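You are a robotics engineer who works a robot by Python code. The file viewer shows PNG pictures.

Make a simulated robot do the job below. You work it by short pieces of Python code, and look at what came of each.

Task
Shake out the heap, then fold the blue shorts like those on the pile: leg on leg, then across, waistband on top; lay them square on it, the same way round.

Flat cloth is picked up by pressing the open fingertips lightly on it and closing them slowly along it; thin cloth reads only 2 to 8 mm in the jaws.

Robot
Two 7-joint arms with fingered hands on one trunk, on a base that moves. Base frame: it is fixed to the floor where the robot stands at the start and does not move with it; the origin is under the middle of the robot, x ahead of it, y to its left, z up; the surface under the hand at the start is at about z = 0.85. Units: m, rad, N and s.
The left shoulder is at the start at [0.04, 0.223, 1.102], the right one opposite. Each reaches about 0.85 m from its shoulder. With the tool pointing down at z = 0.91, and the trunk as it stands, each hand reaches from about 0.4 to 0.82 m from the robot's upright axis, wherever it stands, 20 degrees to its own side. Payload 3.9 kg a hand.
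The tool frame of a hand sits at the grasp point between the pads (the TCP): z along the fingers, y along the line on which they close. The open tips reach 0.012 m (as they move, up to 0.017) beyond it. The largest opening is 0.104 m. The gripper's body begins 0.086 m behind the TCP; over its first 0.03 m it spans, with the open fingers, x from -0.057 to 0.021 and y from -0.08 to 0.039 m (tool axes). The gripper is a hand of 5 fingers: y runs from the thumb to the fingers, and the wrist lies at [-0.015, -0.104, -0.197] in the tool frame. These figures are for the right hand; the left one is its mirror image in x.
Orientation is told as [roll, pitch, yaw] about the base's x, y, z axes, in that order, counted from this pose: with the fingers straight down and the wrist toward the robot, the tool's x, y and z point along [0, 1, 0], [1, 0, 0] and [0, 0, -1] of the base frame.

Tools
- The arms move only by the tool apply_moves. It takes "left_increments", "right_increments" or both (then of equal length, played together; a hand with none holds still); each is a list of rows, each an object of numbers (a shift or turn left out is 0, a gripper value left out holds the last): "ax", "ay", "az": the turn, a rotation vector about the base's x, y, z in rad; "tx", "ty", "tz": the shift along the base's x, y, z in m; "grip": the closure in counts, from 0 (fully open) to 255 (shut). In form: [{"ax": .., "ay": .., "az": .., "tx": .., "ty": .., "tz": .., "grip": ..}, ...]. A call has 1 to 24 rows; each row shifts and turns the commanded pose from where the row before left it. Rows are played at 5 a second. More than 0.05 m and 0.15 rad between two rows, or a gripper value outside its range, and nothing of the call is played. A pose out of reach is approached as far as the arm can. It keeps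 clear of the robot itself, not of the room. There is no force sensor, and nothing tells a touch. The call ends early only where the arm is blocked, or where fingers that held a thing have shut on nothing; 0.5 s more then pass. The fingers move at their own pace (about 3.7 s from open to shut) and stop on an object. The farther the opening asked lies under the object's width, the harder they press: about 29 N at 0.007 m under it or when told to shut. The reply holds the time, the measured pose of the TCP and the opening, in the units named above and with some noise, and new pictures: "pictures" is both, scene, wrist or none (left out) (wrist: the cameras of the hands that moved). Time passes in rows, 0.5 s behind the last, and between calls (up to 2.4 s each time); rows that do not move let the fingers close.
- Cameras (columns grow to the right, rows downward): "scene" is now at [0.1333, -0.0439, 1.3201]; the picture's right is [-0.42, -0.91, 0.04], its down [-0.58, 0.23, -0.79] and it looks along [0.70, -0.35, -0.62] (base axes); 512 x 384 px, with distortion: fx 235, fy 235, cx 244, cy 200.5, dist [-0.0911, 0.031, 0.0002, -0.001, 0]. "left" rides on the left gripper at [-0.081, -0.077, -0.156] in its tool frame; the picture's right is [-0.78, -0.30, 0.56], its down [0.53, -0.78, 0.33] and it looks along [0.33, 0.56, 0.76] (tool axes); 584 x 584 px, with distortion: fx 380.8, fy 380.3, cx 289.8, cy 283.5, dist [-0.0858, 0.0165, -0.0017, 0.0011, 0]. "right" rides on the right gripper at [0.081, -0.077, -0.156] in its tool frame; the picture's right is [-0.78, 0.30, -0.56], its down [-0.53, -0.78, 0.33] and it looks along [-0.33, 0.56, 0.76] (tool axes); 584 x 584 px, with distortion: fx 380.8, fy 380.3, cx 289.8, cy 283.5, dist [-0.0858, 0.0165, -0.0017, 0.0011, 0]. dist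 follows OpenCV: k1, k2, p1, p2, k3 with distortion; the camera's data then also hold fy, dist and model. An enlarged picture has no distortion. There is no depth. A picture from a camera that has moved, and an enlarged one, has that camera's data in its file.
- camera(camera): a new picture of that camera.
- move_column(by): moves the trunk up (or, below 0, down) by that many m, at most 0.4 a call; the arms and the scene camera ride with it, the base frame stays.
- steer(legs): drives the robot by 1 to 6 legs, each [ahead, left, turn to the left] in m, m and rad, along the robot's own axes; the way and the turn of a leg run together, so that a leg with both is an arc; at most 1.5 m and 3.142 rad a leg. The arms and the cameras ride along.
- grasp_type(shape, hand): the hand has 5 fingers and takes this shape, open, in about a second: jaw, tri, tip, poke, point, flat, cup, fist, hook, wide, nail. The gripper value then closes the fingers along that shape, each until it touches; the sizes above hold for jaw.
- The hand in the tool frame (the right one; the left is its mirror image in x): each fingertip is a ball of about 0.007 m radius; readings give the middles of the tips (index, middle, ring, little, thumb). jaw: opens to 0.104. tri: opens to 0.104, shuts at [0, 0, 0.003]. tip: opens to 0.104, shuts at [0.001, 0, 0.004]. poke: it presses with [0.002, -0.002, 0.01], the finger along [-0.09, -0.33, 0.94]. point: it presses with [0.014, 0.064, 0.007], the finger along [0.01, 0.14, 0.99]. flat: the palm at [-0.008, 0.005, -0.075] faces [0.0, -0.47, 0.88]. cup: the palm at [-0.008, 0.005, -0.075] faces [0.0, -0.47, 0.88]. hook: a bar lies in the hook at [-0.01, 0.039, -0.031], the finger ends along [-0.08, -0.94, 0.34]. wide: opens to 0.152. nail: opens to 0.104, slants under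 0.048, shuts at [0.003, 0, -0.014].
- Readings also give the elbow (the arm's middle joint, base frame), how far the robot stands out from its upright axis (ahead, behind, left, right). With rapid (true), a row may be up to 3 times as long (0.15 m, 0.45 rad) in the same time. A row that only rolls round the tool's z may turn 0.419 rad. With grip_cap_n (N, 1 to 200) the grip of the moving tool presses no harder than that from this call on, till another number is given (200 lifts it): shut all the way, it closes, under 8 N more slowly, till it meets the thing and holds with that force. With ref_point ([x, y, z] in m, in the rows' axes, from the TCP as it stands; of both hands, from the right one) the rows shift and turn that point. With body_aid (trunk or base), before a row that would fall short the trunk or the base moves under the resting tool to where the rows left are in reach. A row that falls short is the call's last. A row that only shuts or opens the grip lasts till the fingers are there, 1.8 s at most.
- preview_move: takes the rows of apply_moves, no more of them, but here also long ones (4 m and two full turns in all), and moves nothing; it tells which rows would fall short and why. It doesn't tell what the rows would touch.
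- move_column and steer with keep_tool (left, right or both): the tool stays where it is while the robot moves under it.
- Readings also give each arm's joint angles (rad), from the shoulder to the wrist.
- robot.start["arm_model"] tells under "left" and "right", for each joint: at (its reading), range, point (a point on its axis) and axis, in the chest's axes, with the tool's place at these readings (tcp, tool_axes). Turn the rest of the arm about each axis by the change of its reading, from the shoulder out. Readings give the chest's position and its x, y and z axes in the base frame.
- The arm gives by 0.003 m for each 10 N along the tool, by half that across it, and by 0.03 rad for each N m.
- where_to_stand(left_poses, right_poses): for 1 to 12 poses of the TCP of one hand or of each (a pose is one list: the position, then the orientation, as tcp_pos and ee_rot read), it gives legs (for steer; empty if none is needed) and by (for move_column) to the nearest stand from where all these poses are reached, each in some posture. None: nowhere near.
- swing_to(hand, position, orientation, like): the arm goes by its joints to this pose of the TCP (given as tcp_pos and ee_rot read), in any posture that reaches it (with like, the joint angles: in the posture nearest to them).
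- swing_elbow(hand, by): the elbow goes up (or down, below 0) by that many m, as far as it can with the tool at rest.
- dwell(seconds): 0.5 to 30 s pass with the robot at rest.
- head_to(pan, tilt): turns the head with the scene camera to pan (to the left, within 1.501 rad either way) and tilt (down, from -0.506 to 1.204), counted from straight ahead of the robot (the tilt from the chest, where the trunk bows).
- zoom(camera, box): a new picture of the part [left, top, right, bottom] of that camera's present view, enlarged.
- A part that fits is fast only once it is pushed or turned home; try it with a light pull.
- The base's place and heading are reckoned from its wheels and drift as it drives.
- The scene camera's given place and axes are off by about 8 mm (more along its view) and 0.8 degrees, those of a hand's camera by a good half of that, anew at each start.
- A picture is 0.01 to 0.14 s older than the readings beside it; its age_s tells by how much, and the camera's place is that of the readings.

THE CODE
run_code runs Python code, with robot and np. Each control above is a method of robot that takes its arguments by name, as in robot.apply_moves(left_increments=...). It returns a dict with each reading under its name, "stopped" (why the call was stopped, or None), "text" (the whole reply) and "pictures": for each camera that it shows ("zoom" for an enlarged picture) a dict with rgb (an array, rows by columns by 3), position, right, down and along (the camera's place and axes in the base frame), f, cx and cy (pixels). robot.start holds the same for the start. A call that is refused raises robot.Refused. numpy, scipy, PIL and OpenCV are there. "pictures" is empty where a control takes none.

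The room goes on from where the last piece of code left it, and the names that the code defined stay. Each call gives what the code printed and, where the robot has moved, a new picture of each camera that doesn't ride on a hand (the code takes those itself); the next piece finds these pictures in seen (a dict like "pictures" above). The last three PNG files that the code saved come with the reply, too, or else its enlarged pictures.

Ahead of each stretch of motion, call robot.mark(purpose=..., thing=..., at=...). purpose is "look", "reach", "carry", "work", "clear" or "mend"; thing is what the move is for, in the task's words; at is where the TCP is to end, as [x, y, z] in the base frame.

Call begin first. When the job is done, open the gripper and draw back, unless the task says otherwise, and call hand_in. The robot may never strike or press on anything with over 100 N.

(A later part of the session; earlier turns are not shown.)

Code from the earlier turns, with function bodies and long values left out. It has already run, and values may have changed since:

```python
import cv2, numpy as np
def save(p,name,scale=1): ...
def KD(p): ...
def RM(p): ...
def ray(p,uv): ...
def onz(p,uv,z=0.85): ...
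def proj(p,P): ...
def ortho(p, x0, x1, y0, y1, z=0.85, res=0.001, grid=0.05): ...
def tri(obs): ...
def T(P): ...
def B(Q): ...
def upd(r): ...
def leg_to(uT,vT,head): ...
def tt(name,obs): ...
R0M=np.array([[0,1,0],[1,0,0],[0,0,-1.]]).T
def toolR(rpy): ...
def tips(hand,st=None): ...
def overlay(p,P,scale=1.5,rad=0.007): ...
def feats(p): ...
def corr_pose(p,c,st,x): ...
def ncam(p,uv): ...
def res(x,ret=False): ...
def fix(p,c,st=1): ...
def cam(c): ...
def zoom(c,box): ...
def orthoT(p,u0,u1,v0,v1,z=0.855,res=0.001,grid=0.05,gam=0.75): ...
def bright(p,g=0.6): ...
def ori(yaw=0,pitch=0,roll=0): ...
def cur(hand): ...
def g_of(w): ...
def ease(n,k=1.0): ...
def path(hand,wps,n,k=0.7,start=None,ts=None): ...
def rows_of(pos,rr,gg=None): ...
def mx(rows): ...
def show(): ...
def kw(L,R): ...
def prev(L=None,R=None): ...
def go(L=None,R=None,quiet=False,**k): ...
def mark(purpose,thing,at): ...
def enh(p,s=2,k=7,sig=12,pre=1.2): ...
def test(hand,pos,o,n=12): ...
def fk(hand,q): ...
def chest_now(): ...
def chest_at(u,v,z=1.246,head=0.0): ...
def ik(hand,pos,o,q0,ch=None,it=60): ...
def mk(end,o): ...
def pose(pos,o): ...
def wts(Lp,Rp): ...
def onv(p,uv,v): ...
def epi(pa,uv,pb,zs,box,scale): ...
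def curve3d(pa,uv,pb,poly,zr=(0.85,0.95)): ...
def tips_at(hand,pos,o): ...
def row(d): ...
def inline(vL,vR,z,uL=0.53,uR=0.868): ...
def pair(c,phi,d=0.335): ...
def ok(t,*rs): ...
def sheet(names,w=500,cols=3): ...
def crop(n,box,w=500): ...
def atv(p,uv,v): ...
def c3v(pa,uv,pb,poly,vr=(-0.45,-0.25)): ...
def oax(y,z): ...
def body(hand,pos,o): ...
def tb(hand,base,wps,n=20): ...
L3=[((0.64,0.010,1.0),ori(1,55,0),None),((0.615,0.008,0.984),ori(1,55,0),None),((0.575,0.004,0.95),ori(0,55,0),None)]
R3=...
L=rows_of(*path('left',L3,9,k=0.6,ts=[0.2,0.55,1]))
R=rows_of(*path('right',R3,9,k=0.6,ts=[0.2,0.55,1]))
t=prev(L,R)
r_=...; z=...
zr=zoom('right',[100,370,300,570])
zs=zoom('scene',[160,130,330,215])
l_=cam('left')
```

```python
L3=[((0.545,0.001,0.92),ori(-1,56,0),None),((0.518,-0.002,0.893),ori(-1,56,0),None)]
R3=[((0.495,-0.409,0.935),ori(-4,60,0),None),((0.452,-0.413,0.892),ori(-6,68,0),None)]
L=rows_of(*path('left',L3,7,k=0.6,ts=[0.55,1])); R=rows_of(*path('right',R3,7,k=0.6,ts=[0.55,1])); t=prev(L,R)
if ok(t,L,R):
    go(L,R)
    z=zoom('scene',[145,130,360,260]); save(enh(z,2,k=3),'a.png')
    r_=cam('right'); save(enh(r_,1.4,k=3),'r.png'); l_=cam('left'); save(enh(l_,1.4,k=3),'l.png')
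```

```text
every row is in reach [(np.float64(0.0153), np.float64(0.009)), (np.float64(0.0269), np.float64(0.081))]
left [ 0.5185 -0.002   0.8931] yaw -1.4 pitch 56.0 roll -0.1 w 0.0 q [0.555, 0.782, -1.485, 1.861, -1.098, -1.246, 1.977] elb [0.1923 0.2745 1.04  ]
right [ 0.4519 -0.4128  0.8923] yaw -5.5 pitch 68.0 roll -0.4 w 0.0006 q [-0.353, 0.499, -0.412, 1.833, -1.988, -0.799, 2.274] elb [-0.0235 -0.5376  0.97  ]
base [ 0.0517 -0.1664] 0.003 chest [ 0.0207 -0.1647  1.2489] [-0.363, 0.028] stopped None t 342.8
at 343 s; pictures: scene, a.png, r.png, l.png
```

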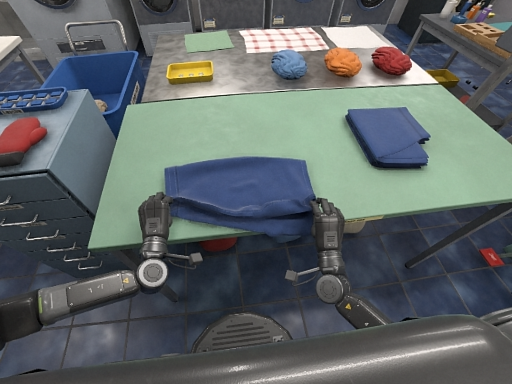

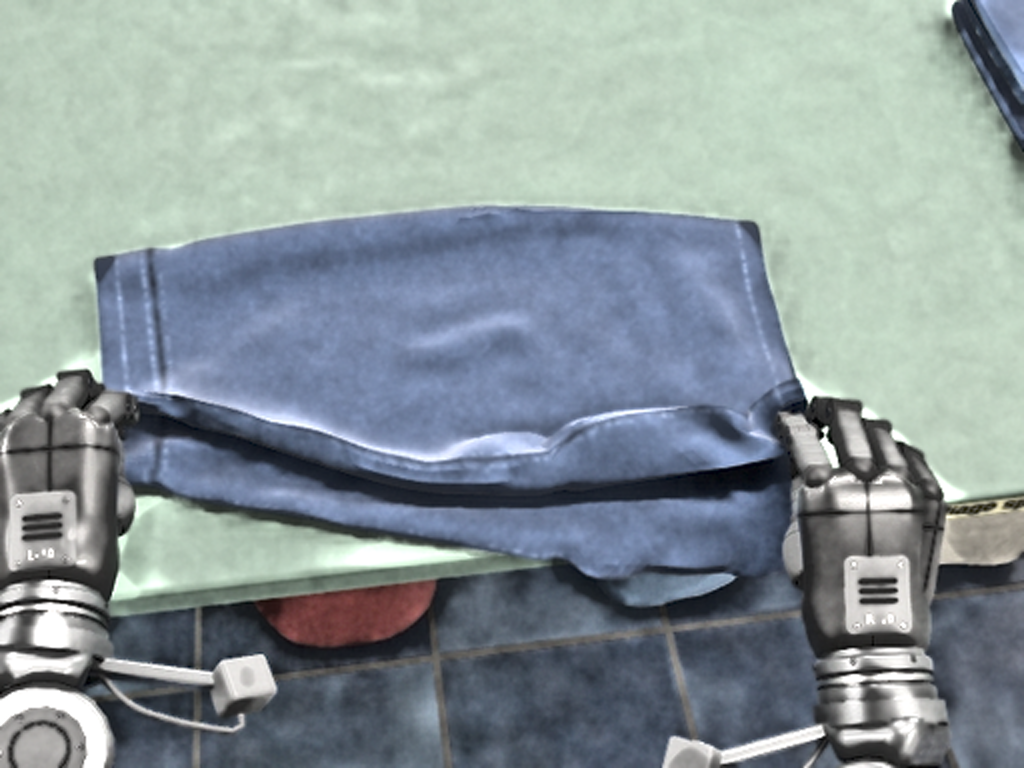

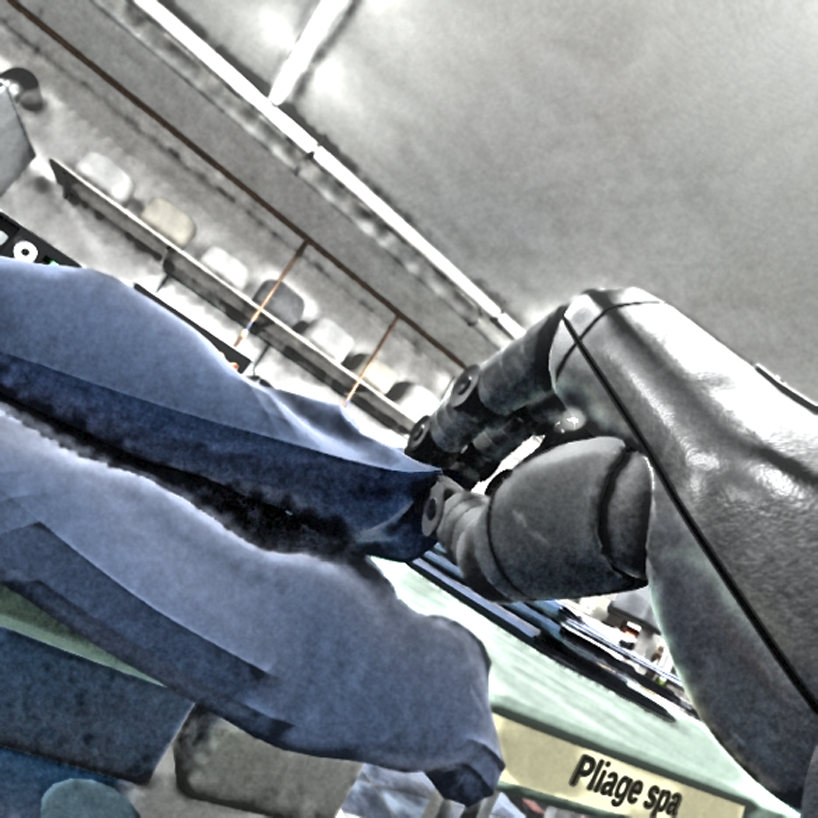

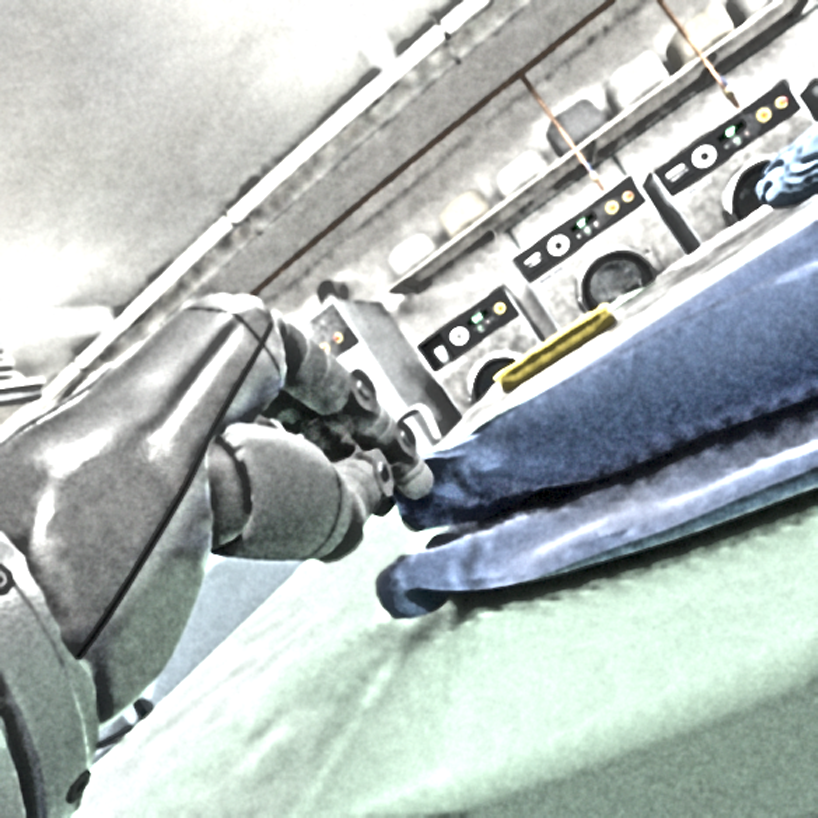

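```python
save(orthoT(z,0.35,0.80,-0.52,0.1,z=0.868,res=0.0006),'o.png')
zr=zoom('right',[150,250,400,584]); save(enh(zr,1.6,k=3),'r.png')
zl=zoom('left',[240,280,420,460]); save(enh(zl,1.6,k=3),'l.png')
```

```text
at 343 s; pictures: o.png, r.png, l.png
```

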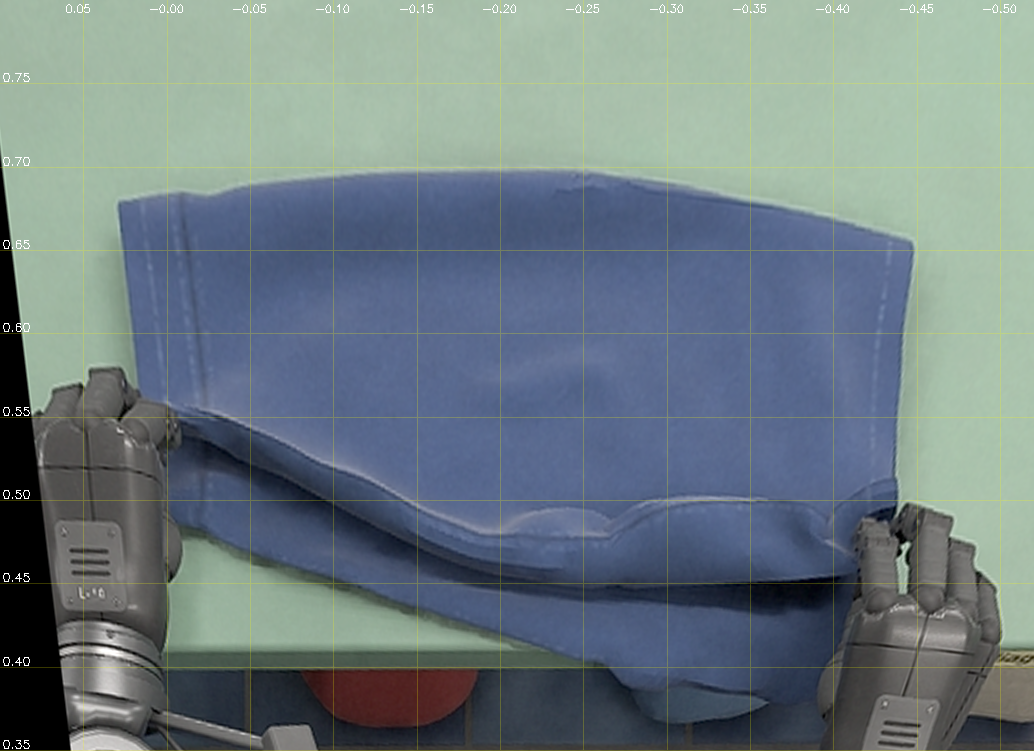

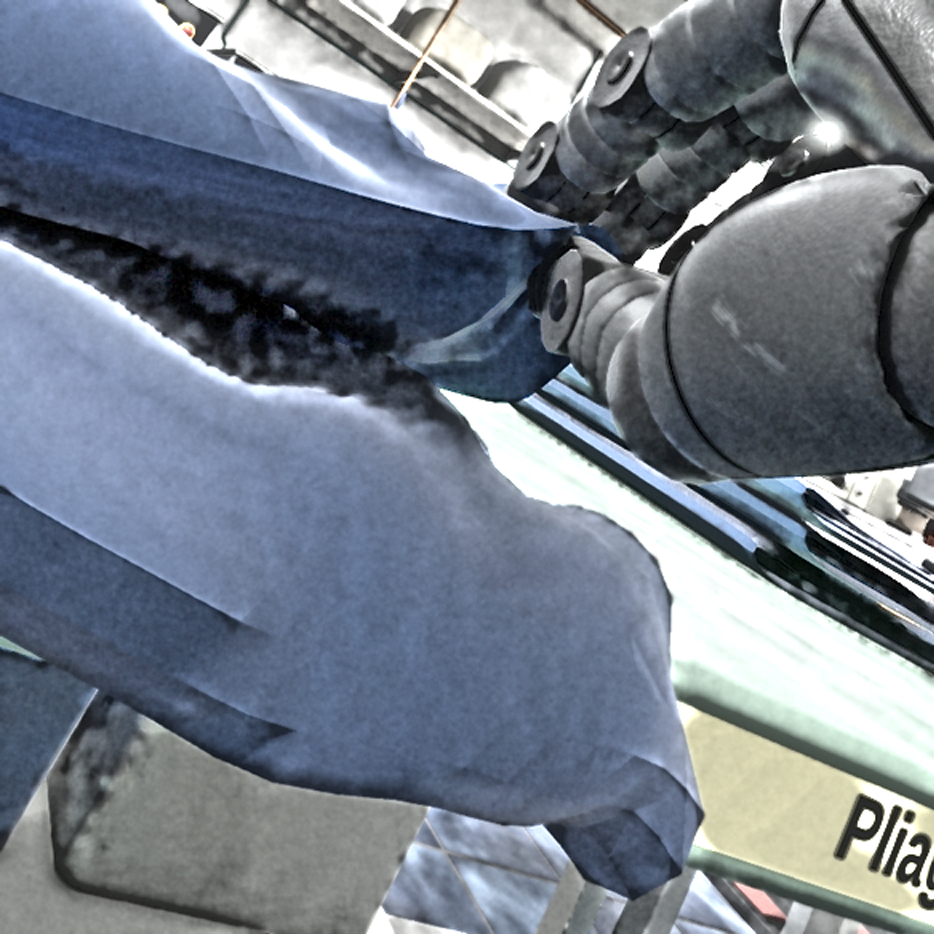

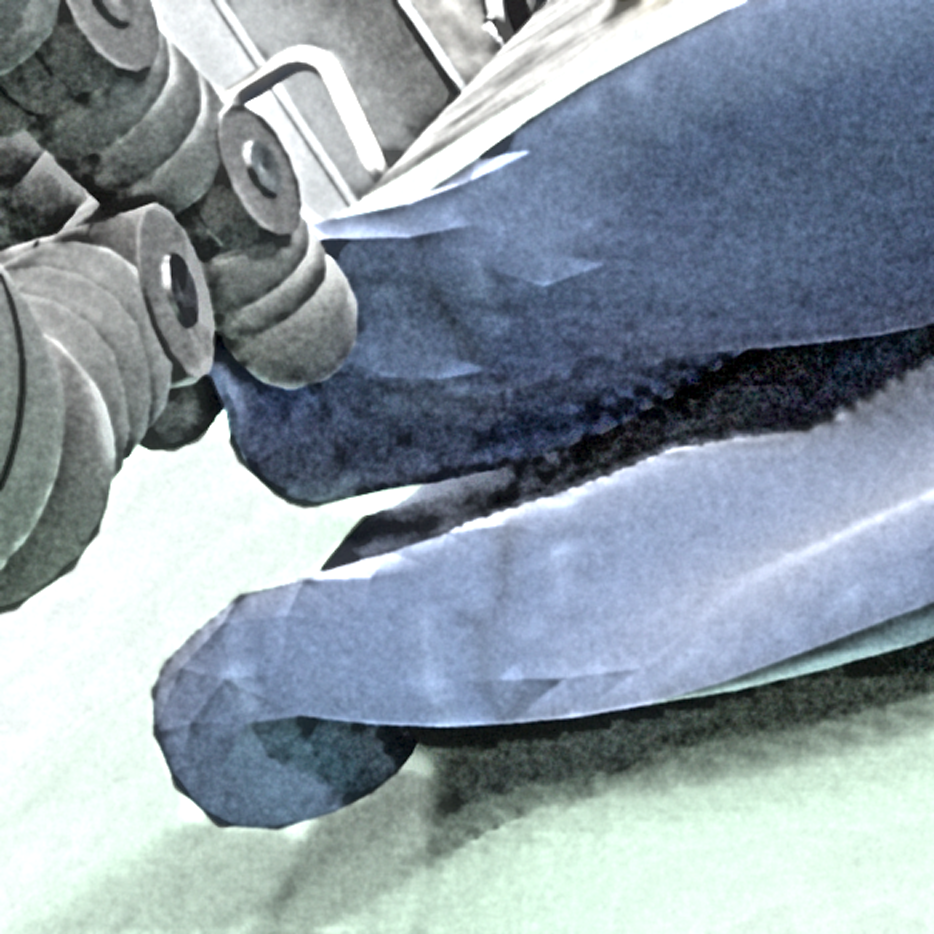

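```python
mark('clear','blue shorts, leg on leg',(0.385,-0.415,0.91))
go([dict(grip=g_of(0.028))],[dict(grip=g_of(0.028))],quiet=True)
L=rows_of(*path('left',[((0.47,0.0,0.90),ori(-1,50,0),None),((0.455,0.015,0.93),ori(-1,42,0),None)],6))
R=rows_of(*path('right',[((0.40,-0.415,0.892),ori(-6,62,0),None),((0.385,-0.43,0.925),ori(-6,50,0),None)],6))
t=prev(L,R)
if ok(t,L,R):
    go(L,R)
    z=zoom('scene',[145,130,360,260]); save(enh(z,2,k=3),'a.png')
    r_=cam('right'); save(enh(r_,1.4,k=3),'r.png'); l_=cam('left'); save(enh(l_,1.4,k=3),'l.png')
```

```text
every row is in reach [(np.float64(0.0194), np.float64(0.063)), (np.float64(0.0244), np.float64(0.082))]
left [0.4548 0.0156 0.9297] yaw -0.9 pitch 42.2 roll 0.1 w 0.03 q [0.56, 0.97, -1.464, 2.257, -0.768, -1.307, 1.721] elb [0.1699 0.3172 1.08  ]
right [ 0.3847 -0.4297  0.925 ] yaw -5.7 pitch 50.2 roll -0.5 w 0.0279 q [-0.684, 0.51, -0.164, 2.283, -1.332, -0.548, 1.635] elb [-0.1064 -0.5444  1.015 ]
base [ 0.0518 -0.1664] 0.003 chest [ 0.0198 -0.1647  1.2491] [-0.363, 0.028] stopped None t 346.1
at 346 s; pictures: scene, a.png, r.png, l.png
```

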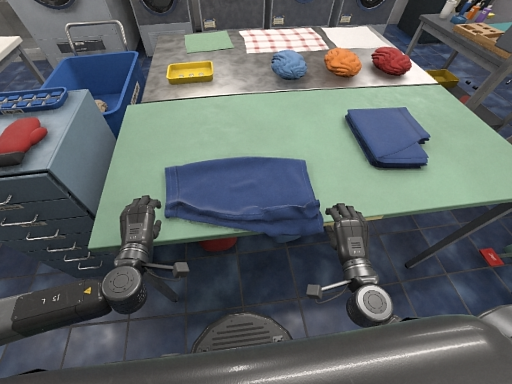

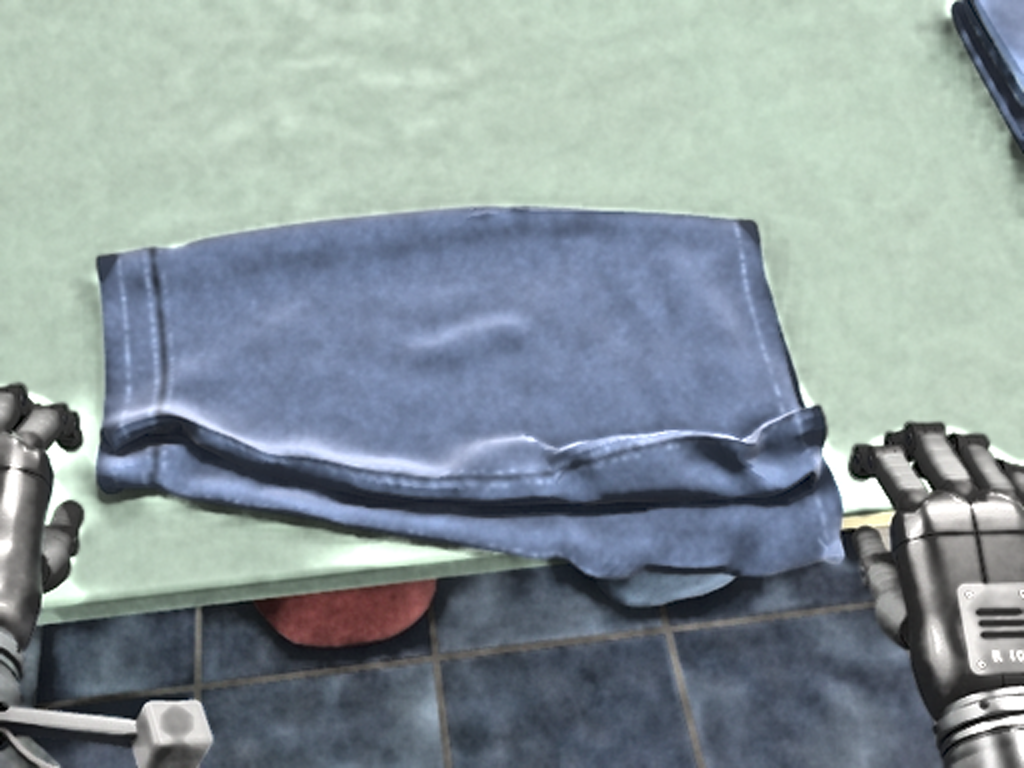

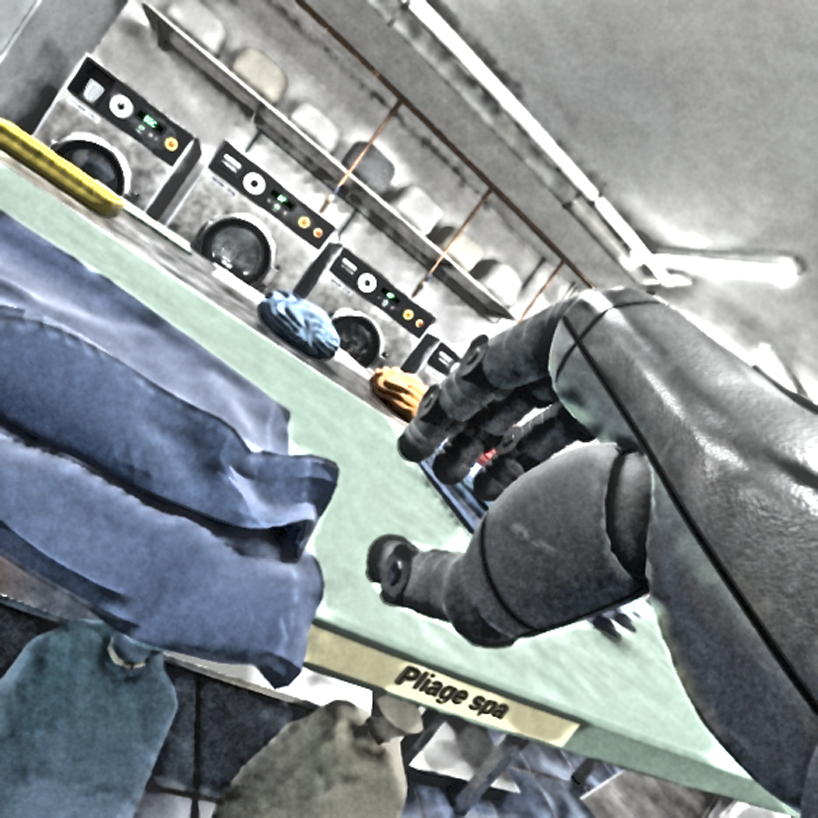

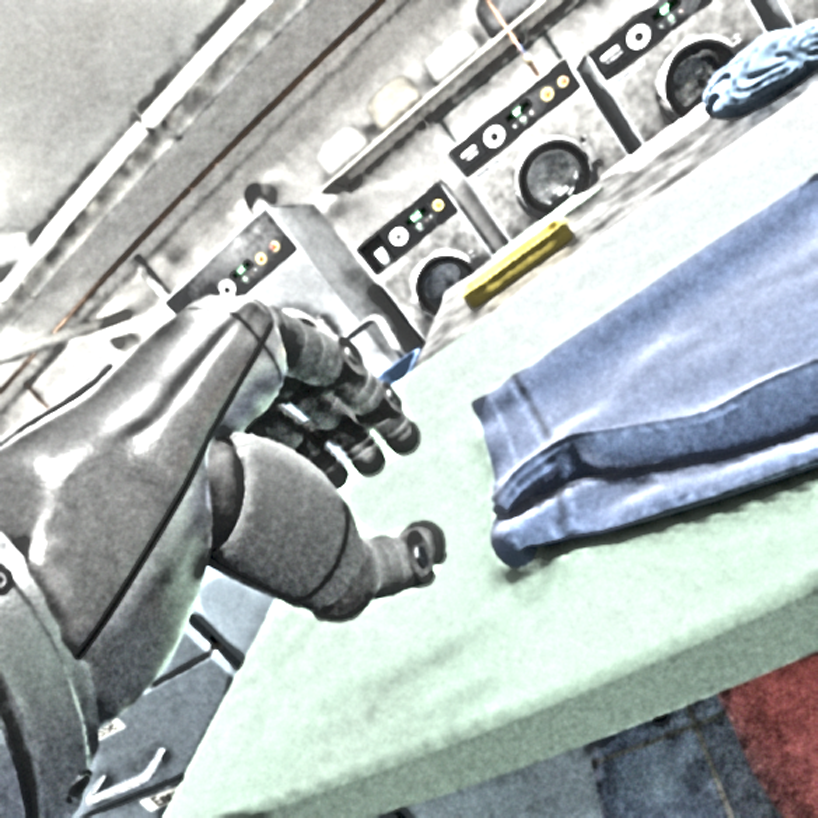

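```python
zr=zoom('right',[0,200,290,500]); save(enh(zr,1.7,k=3),'r.png')
zs=zoom('scene',[235,180,335,255]); save(enh(zs,2,k=3),'a.png')
zl=zoom('left',[330,230,584,430]); save(enh(zl,1.7,k=3),'l.png')
```

```text
at 346 s; pictures: r.png, a.png, l.png
```

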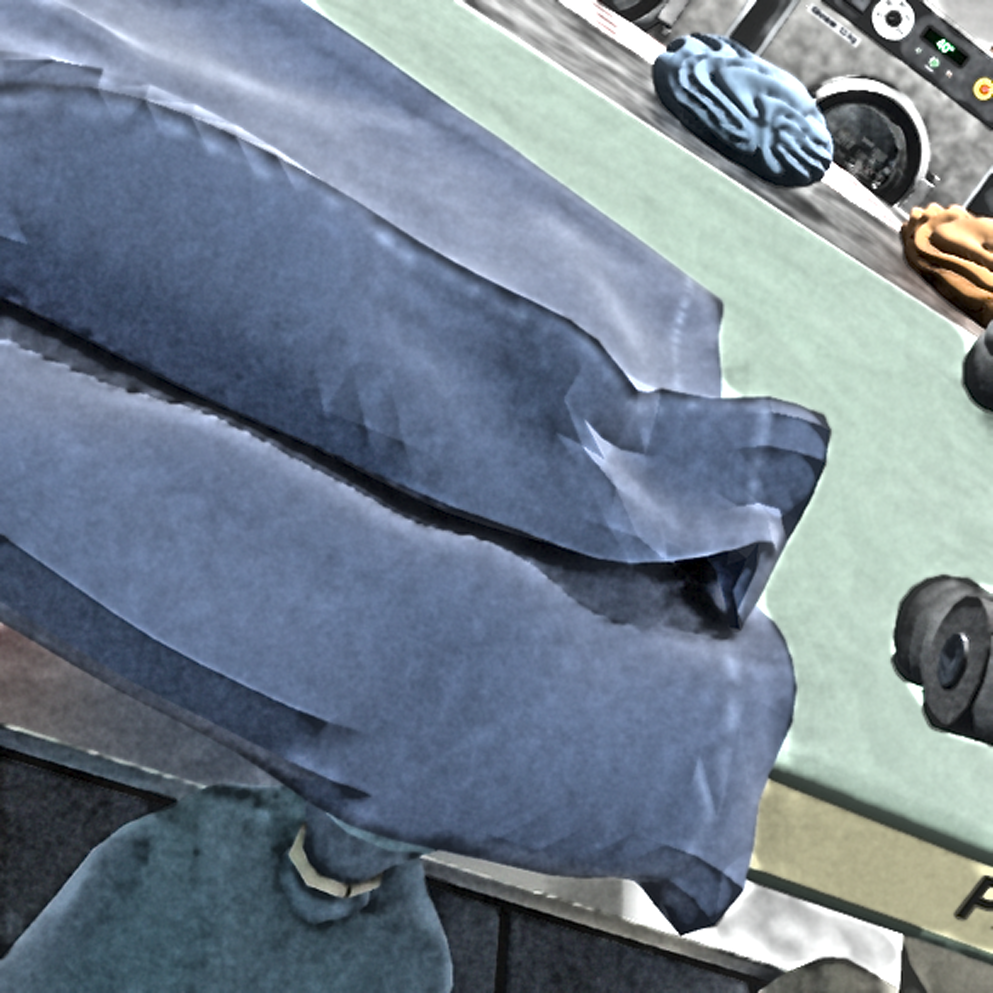

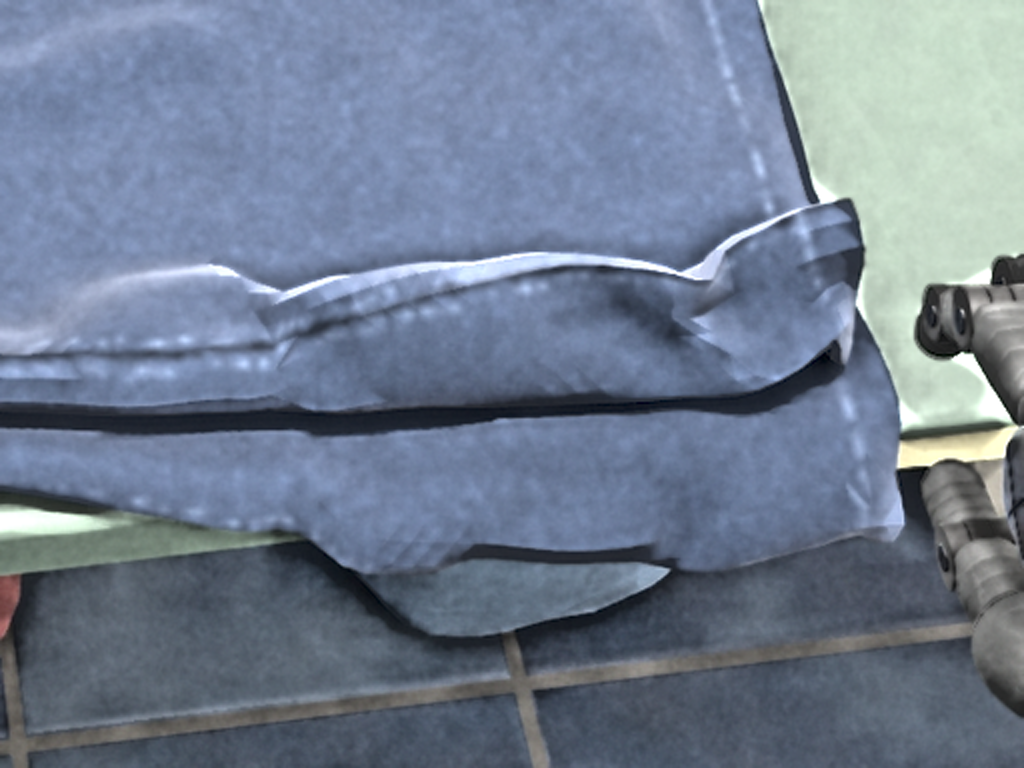

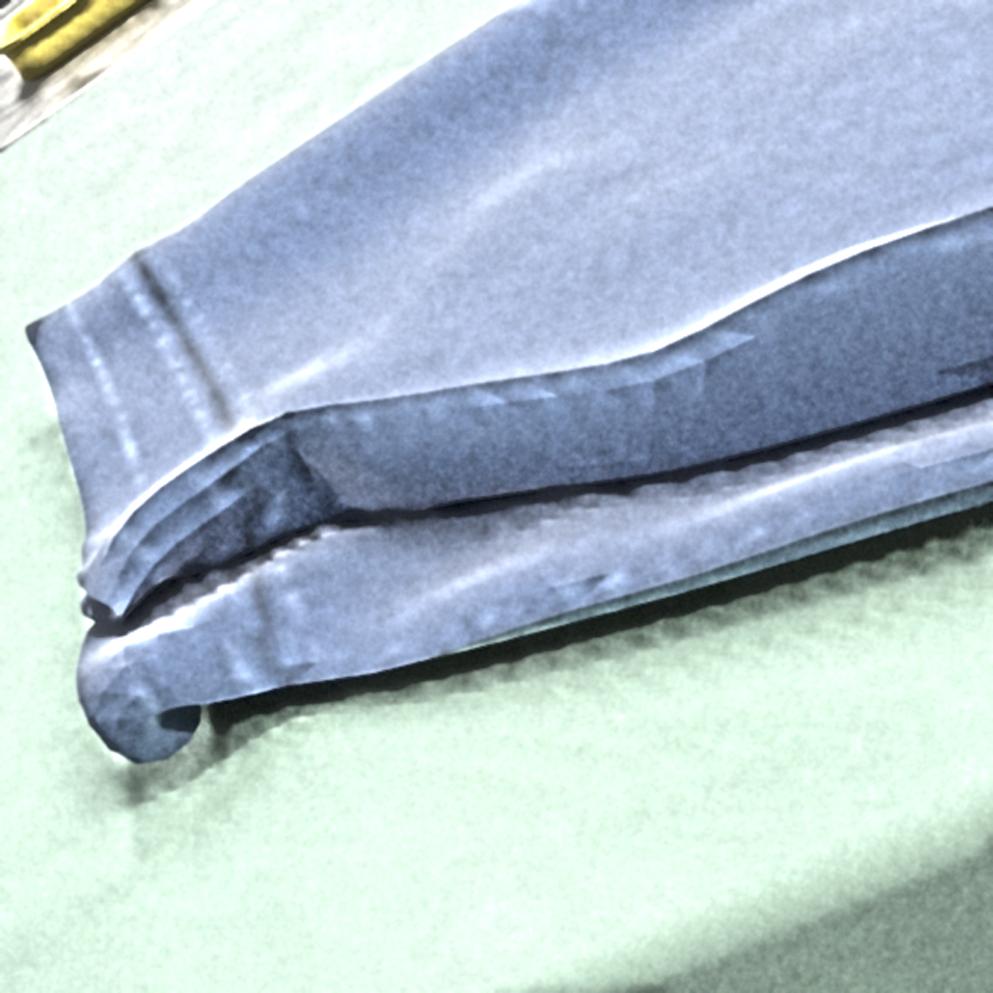

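```python
tt('tip',[(zr,(826,420),1.7),(zs,(850,200),2)])
tt('notch',[(zr,(637,390),1.7),(zs,(690,277),2)])
tt('crest',[(zr,(772,543),1.7),(zs,(835,340),2)])
tt('foot',[(zr,(740,628),1.7),(zs,(843,365),2)])
tt('near tip',[(zr,(683,932),1.7),(zs,(895,540),2)])
top=np.array([(0,355),(280,298),(330,275),(420,262),(545,252),(620,260),(690,277)])/2
for uv in [(100,75),(290,165),(430,250),(570,320)]: print('top',curve3d(zr,np.array(uv)/1.7,zs,top,(0.85,0.96)))
bot=np.array([(0,402),(290,405),(450,408),(620,398),(760,388)])/2
for uv in [(5,300),(250,420),(430,500),(620,560)]: print('bot',curve3d(zr,np.array(uv)/1.7,zs,bot,(0.85,0.96)))
top=np.array([(105,430),(165,412),(230,438),(330,460),(440,478),(550,478)])/2
for uv in [(290,413),(450,385),(650,352),(800,275),(990,207)]: print('topL',curve3d(zl,np.array(uv)/1.7,z,top,(0.85,0.96)))
tt('waist tip',[(zl,(120,612),1.7),(z,(110,447),2)])
tt('fold',[(zl,(135,252),1.7),(z,(152,248),2)]);tt('fold0',[(zl,(27,327),1.7),(z,(99,256),2)])
tt('inner',[(zr,(722,302),1.7),(z,(755,222),2)])
```

```text
tip [ 0.4687 -0.433   0.8997] [0.0024 0.0024]
notch [ 0.456  -0.3883  0.889 ] [0.005 0.005]
crest [ 0.4335 -0.4229  0.883 ] [0.003 0.003]
foot [ 0.4362 -0.4303  0.8636] [0.0022 0.0022]
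near tip [ 0.3969 -0.4397  0.8288] [0.0008 0.0008]
top (array([ 0.4693, -0.2895,  0.89  ]), np.float64(0.3))
top (array([ 0.4681, -0.3207,  0.8925]), np.float64(0.4))
top (array([ 0.4671, -0.3481,  0.8914]), np.float64(0.4))
top (array([ 0.4544, -0.3745,  0.8963]), np.float64(0.3))
bot (array([ 0.4406, -0.3004,  0.8608]), np.float64(0.4))
bot (array([ 0.4371, -0.3382,  0.861 ]), np.float64(0.5))
bot (array([ 0.4345, -0.3688,  0.8624]), np.float64(0.6))
bot (array([ 0.4289, -0.4015,  0.8696]), np.float64(2.6))
topL (array([ 0.5186, -0.0404,  0.885 ]), np.float64(0.1))
topL (array([ 0.5059, -0.0653,  0.8809]), np.float64(0.3))
topL (array([ 0.5   , -0.0922,  0.8721]), np.float64(0.3))
topL (array([ 0.4883, -0.1124,  0.8778]), np.float64(0.1))
topL (array([ 0.4802, -0.1333,  0.8778]), np.float64(0.3))
waist tip [0.5135 0.0068 0.8703] [0.0012 0.0012]
fold [ 0.672  -0.0142  0.8806] [0.0001 0.0001]
fold0 [0.6693 0.0231 0.8803] [0.0004 0.0004]
inner [ 0.6535 -0.4511  0.8694] [0.003 0.003]
at 346 s; pictures: none, as the robot has not moved
```

```python
oLi=ori(-30,0,0); oRi=ori(45,0,0)
def tcp_for(hand,o,idx,z):
    M=o.as_matrix()@R0M; s=1 if hand=='right' else -1
    d=M@np.array([0.006*s,0.059,0]); return np.array([idx[0]-d[0],idx[1]-d[1],z])
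pin=tcp_for('left',oLi,(0.625,-0.35),0.864); r0=tcp_for('right',oRi,(0.512,-0.405),0.869); r1=tcp_for('right',oRi,(0.430,-0.408),0.868)
print(pin,r0,r1,body('left',pin,oLi),body('right',r0,oRi))
mark('work','blue shorts, smooth the upper leg',r1)
L=rows_of(*path('left',[((0.50,-0.12,0.975),ori(-15,20,0),60),(pin+[0,0,0.05],oLi,0),(pin,oLi,None)],16))
R=rows_of(*path('right',[(r0+[-0.02,0,0.085],ori(25,20,0),40),(r0+[0,0,0.06],oRi,0),(r0+[0,0,0.006],oRi,None)],16,ts=[0.45,0.75,1]))
t=prev(L,R)
```

```text
[ 0.5769 -0.3153  0.864 ] [ 0.4745 -0.451   0.869 ] [ 0.3925 -0.454   0.868 ] {'wrist': array([ 0.4943, -0.2503,  1.061 ]), 'cam': array([ 0.4697, -0.347 ,  1.02  ]), 'M': [[0.5, 0.87, 0.0], [0.87, -0.5, 0.0], [0.0, 0.0, -1.0]]} {'wrist': array([ 0.4116, -0.5351,  1.066 ]), 'cam': array([ 0.3628, -0.4481,  1.025 ]), 'M': [[-0.71, 0.71, 0.0], [0.71, 0.71, 0.0], [0.0, 0.0, -1.0]]}
every row is in reach [(np.float64(0.0474), np.float64(0.1)), (np.float64(0.0131), np.float64(0.143))]
at 346 s; pictures: scene
```

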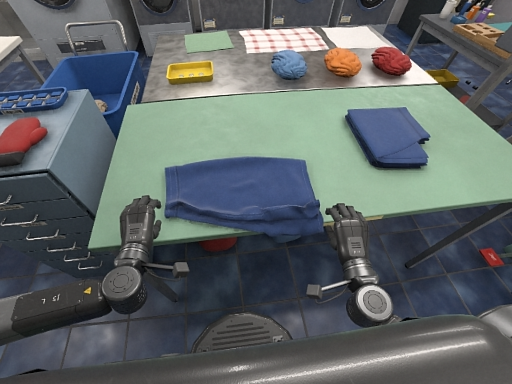

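```python
pin=tcp_for('left',oLi,(0.625,-0.332),0.864)
L=rows_of(*path('left',[((0.50,-0.12,0.975),ori(-15,20,0),30),(pin+[0,0,0.05],oLi,0),(pin,oLi,None)],17))
R=rows_of(*path('right',[(r0+[-0.02,0,0.085],ori(25,20,0),40),(r0+[0,0,0.06],oRi,0),(r0+[0,0,0.004],oRi,None)],17,ts=[0.45,0.75,1]))
t=prev(L,R)
if ok(t,L,R):
    go(L,R); print(T(tips('right')),T(tips('left')))
    r_=cam('right'); save(enh(r_,1.5,k=3),'r.png')
```

```text
every row is in reach [(np.float64(0.0421), np.float64(0.095)), (np.float64(0.0128), np.float64(0.135))]
left [ 0.5797 -0.2991  0.8652] yaw -30.0 pitch 0.4 roll -0.1 w 0.0972 q [1.059, -0.017, -1.391, 1.131, 0.609, -0.986, 0.735] elb [0.348 0.032 1.092]
right [ 0.4752 -0.4513  0.8732] yaw 44.7 pitch 0.1 roll 0.3 w 0.0966 q [0.571, 1.145, -0.89, 1.819, 1.333, -0.777, -0.297] elb [ 0.1516 -0.6796  1.13  ]
base [ 0.0517 -0.1664] 0.003 chest [ 0.0222 -0.1671  1.2491] [-0.363, 0.028] stopped None t 350.9
[[ 0.5123 -0.4058  0.8708]
 [ 0.5248 -0.4184  0.8696]
 [ 0.5374 -0.4304  0.8731]
 [ 0.5465 -0.4415  0.8925]
 [ 0.4326 -0.4919  0.8713]] [[ 0.6279 -0.3344  0.8634]
 [ 0.6358 -0.3194  0.8614]
 [ 0.645  -0.3039  0.8647]
 [ 0.648  -0.2899  0.8843]
 [ 0.5276 -0.2684  0.8649]]
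at 351 s; pictures: scene, r.png
```

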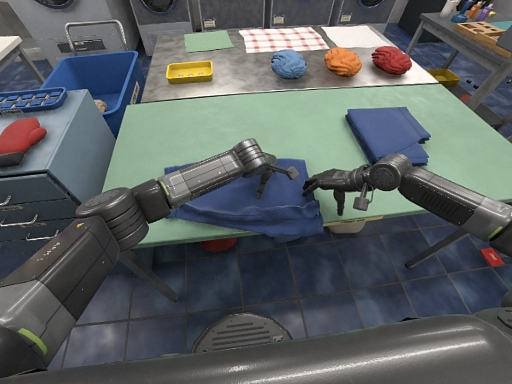

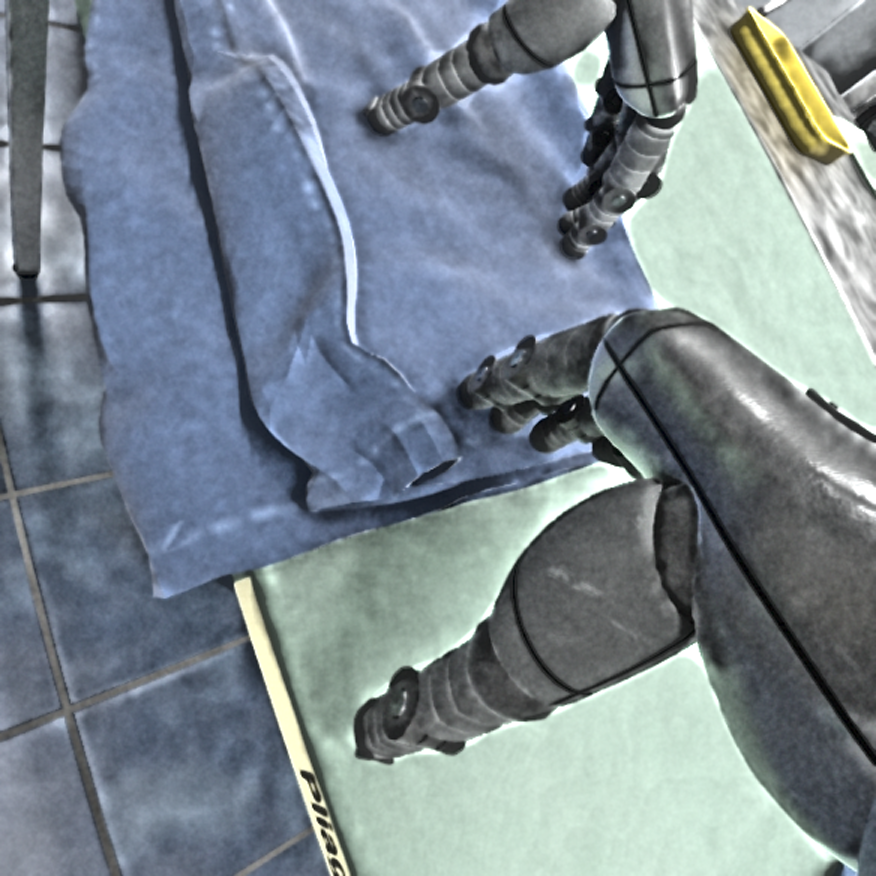

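```python
L=[row([0,0,-0.0035])]+[dict()]*8
R=rows_of(*path('right',[(r0+[-0.012,0,-0.001],oRi,None),(r0+[-0.05,-0.002,-0.002],oRi,None),(r1+[0,0,-0.004],oRi,None)],9,k=0.5))
t=prev(L,R)
if ok(t,L,R):
    go(L,R); print(T(tips('right')))
    r_=cam('right'); save(enh(r_,1.5,k=3),'r.png')
    z=zoom('scene',[145,130,360,260]); save(enh(z,2,k=3),'a.png')
```

```text
every row is in reach [(np.float64(0.0035), np.float64(0.0)), (np.float64(0.0121), np.float64(0.004))]
left [ 0.5795 -0.2991  0.8639] yaw -30.0 pitch 0.7 roll 0.0 w 0.0948 q [1.068, -0.016, -1.414, 1.129, 0.613, -0.972, 0.754] elb [0.3498 0.0328 1.093 ]
right [ 0.3927 -0.4537  0.8655] yaw 45.1 pitch -0.0 roll -0.2 w 0.0966 q [0.379, 1.358, -0.909, 2.065, 1.208, -0.581, -0.138] elb [ 0.1034 -0.7043  1.175 ]
base [ 0.0518 -0.1664] 0.003 chest [ 0.0214 -0.1669  1.2489] [-0.363, 0.028] stopped None t 355.5
[[ 0.4297 -0.4078  0.8624]
 [ 0.443  -0.4185  0.8626]
 [ 0.4547 -0.4325  0.8655]
 [ 0.4638 -0.4433  0.885 ]
 [ 0.3503 -0.4946  0.8637]]
at 356 s; pictures: scene, r.png, a.png
```

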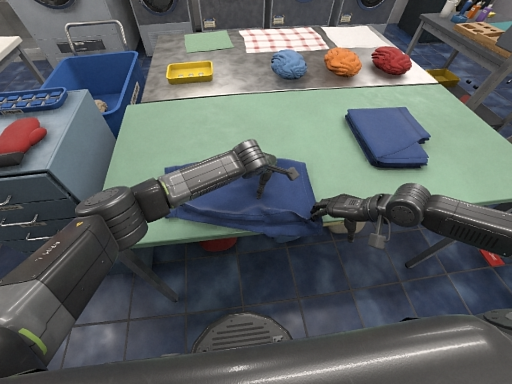

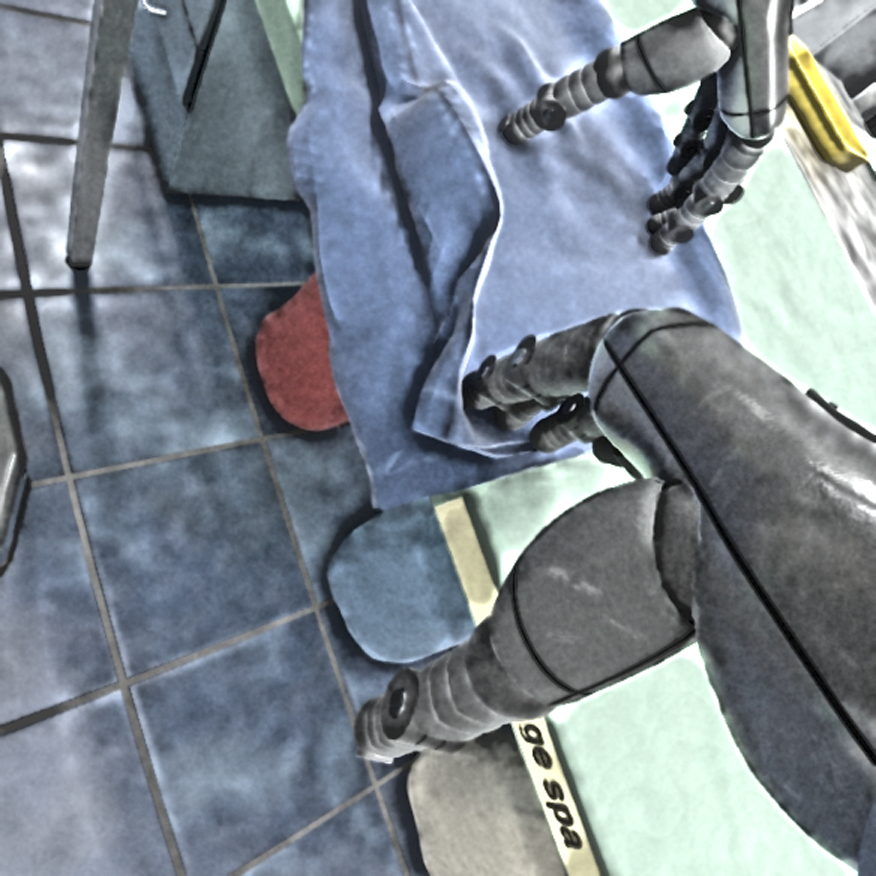

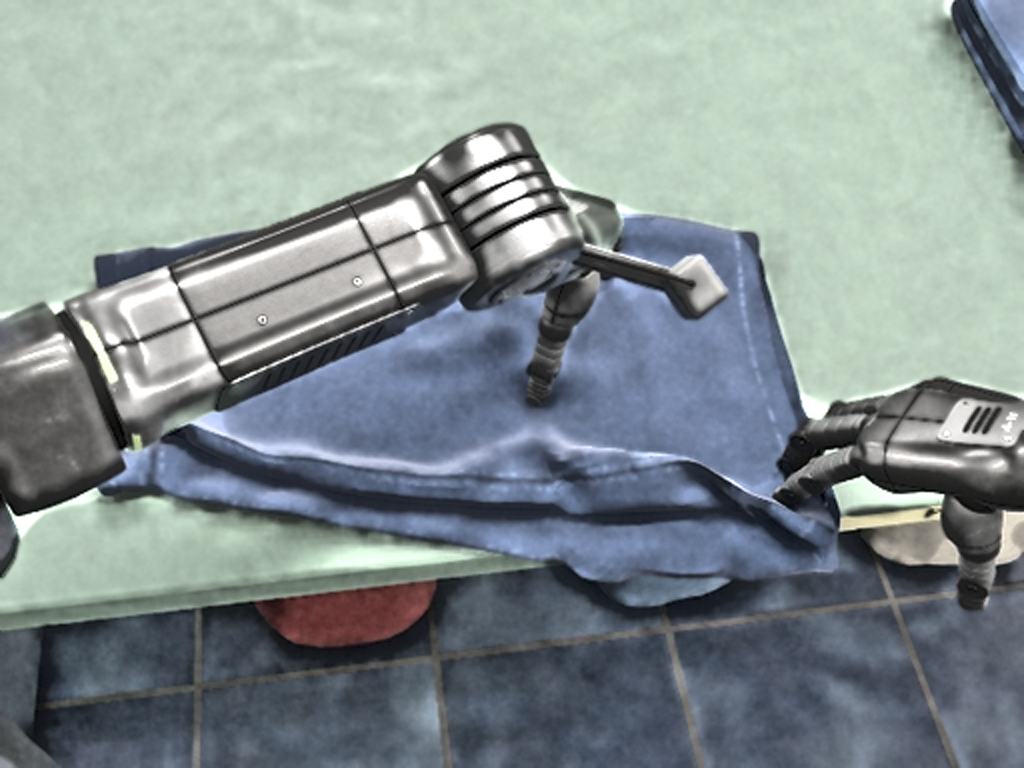

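```python
zr=zoom('right',[220,120,440,350]); save(enh(zr,1.7,k=3),'r.png')
zs=zoom('scene',[260,190,340,250]); save(enh(zs,2,k=3),'a.png')
l_=cam('left'); save(enh(l_,1.5,k=3),'l.png')
```

```text
at 360 s; pictures: r.png, a.png, l.png
```

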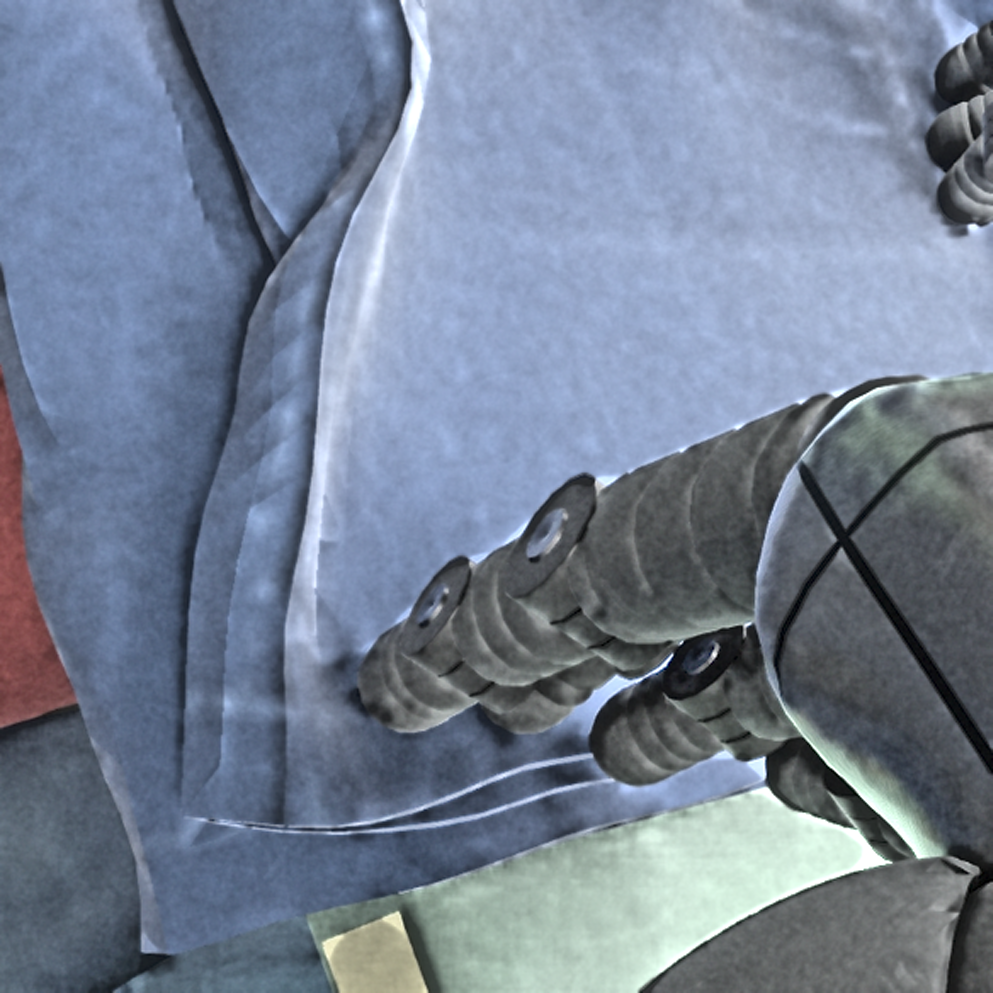

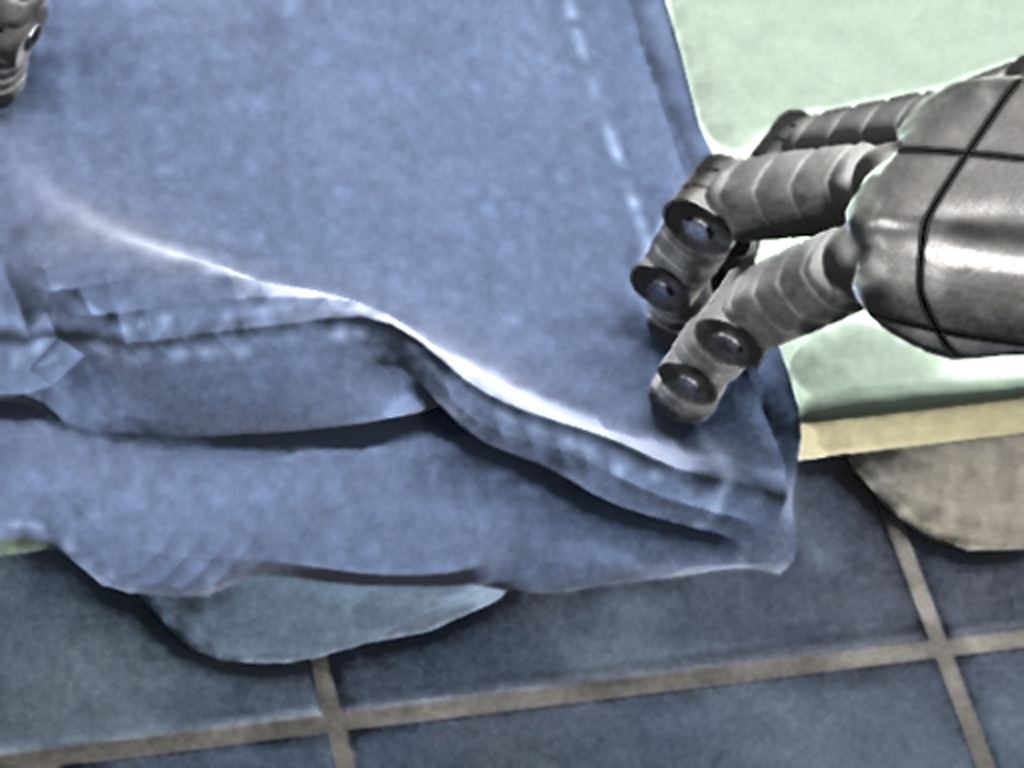

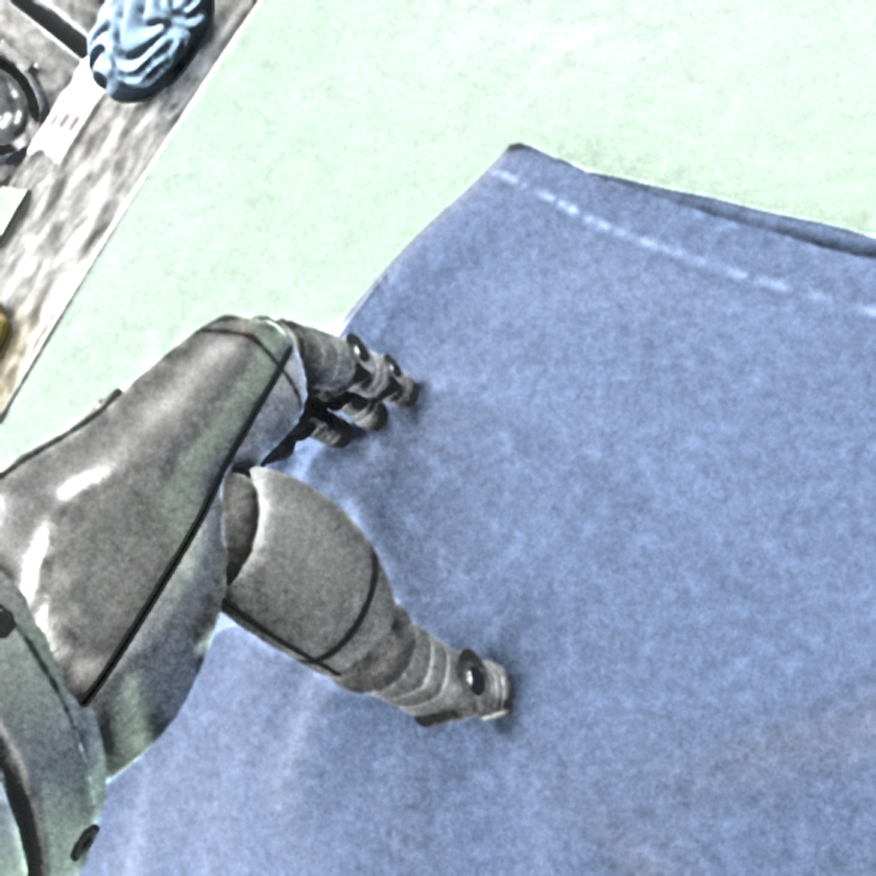

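```python
mark('work','blue shorts, smooth the upper leg',tcp_for('left',oLi,(0.508,-0.012),0.864))
f=lambda u,v,z:(tcp_for('left',oLi,(u,v),z),oLi,None)
L=rows_of(*path('left',[f(0.615,-0.335,0.905),f(0.53,-0.342,0.925),f(0.492,-0.345,0.905),f(0.483,-0.345,0.873),f(0.447,-0.34,0.871),f(0.437,-0.33,0.864)],15,k=0.4))
R=[row([0,0,-0.003])]+[dict()]*14
t=prev(L,R)
if ok(t,L,R):
    go(L,R); print(T(tips('left')))
    r_=cam('right'); save(enh(r_,1.5,k=3),'r.png')
    l_=cam('left'); save(enh(l_,1.5,k=3),'l.png')
```

```text
every row is in reach [(np.float64(0.0238), np.float64(0.004)), (np.float64(0.003), np.float64(0.0))]
left [ 0.388  -0.296   0.8635] yaw -30.1 pitch 0.1 roll -0.1 w 0.0957 q [0.909, 0.11, -1.562, 1.81, 0.319, -1.389, 1.176] elb [0.3193 0.0742 1.047 ]
right [ 0.3923 -0.4526  0.8649] yaw 45.2 pitch 0.7 roll -0.1 w 0.0963 q [0.372, 1.36, -0.909, 2.063, 1.211, -0.564, -0.145] elb [ 0.1025 -0.7047  1.175 ]
base [ 0.0518 -0.1664] 0.003 chest [ 0.0208 -0.1668  1.2488] [-0.363, 0.028] stopped None t 363.5
[[ 0.4367 -0.3309  0.8608]
 [ 0.4481 -0.3175  0.8614]
 [ 0.4538 -0.3015  0.8633]
 [ 0.4573 -0.2866  0.8836]
 [ 0.3371 -0.2669  0.8614]]
at 364 s; pictures: scene, r.png, l.png
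```

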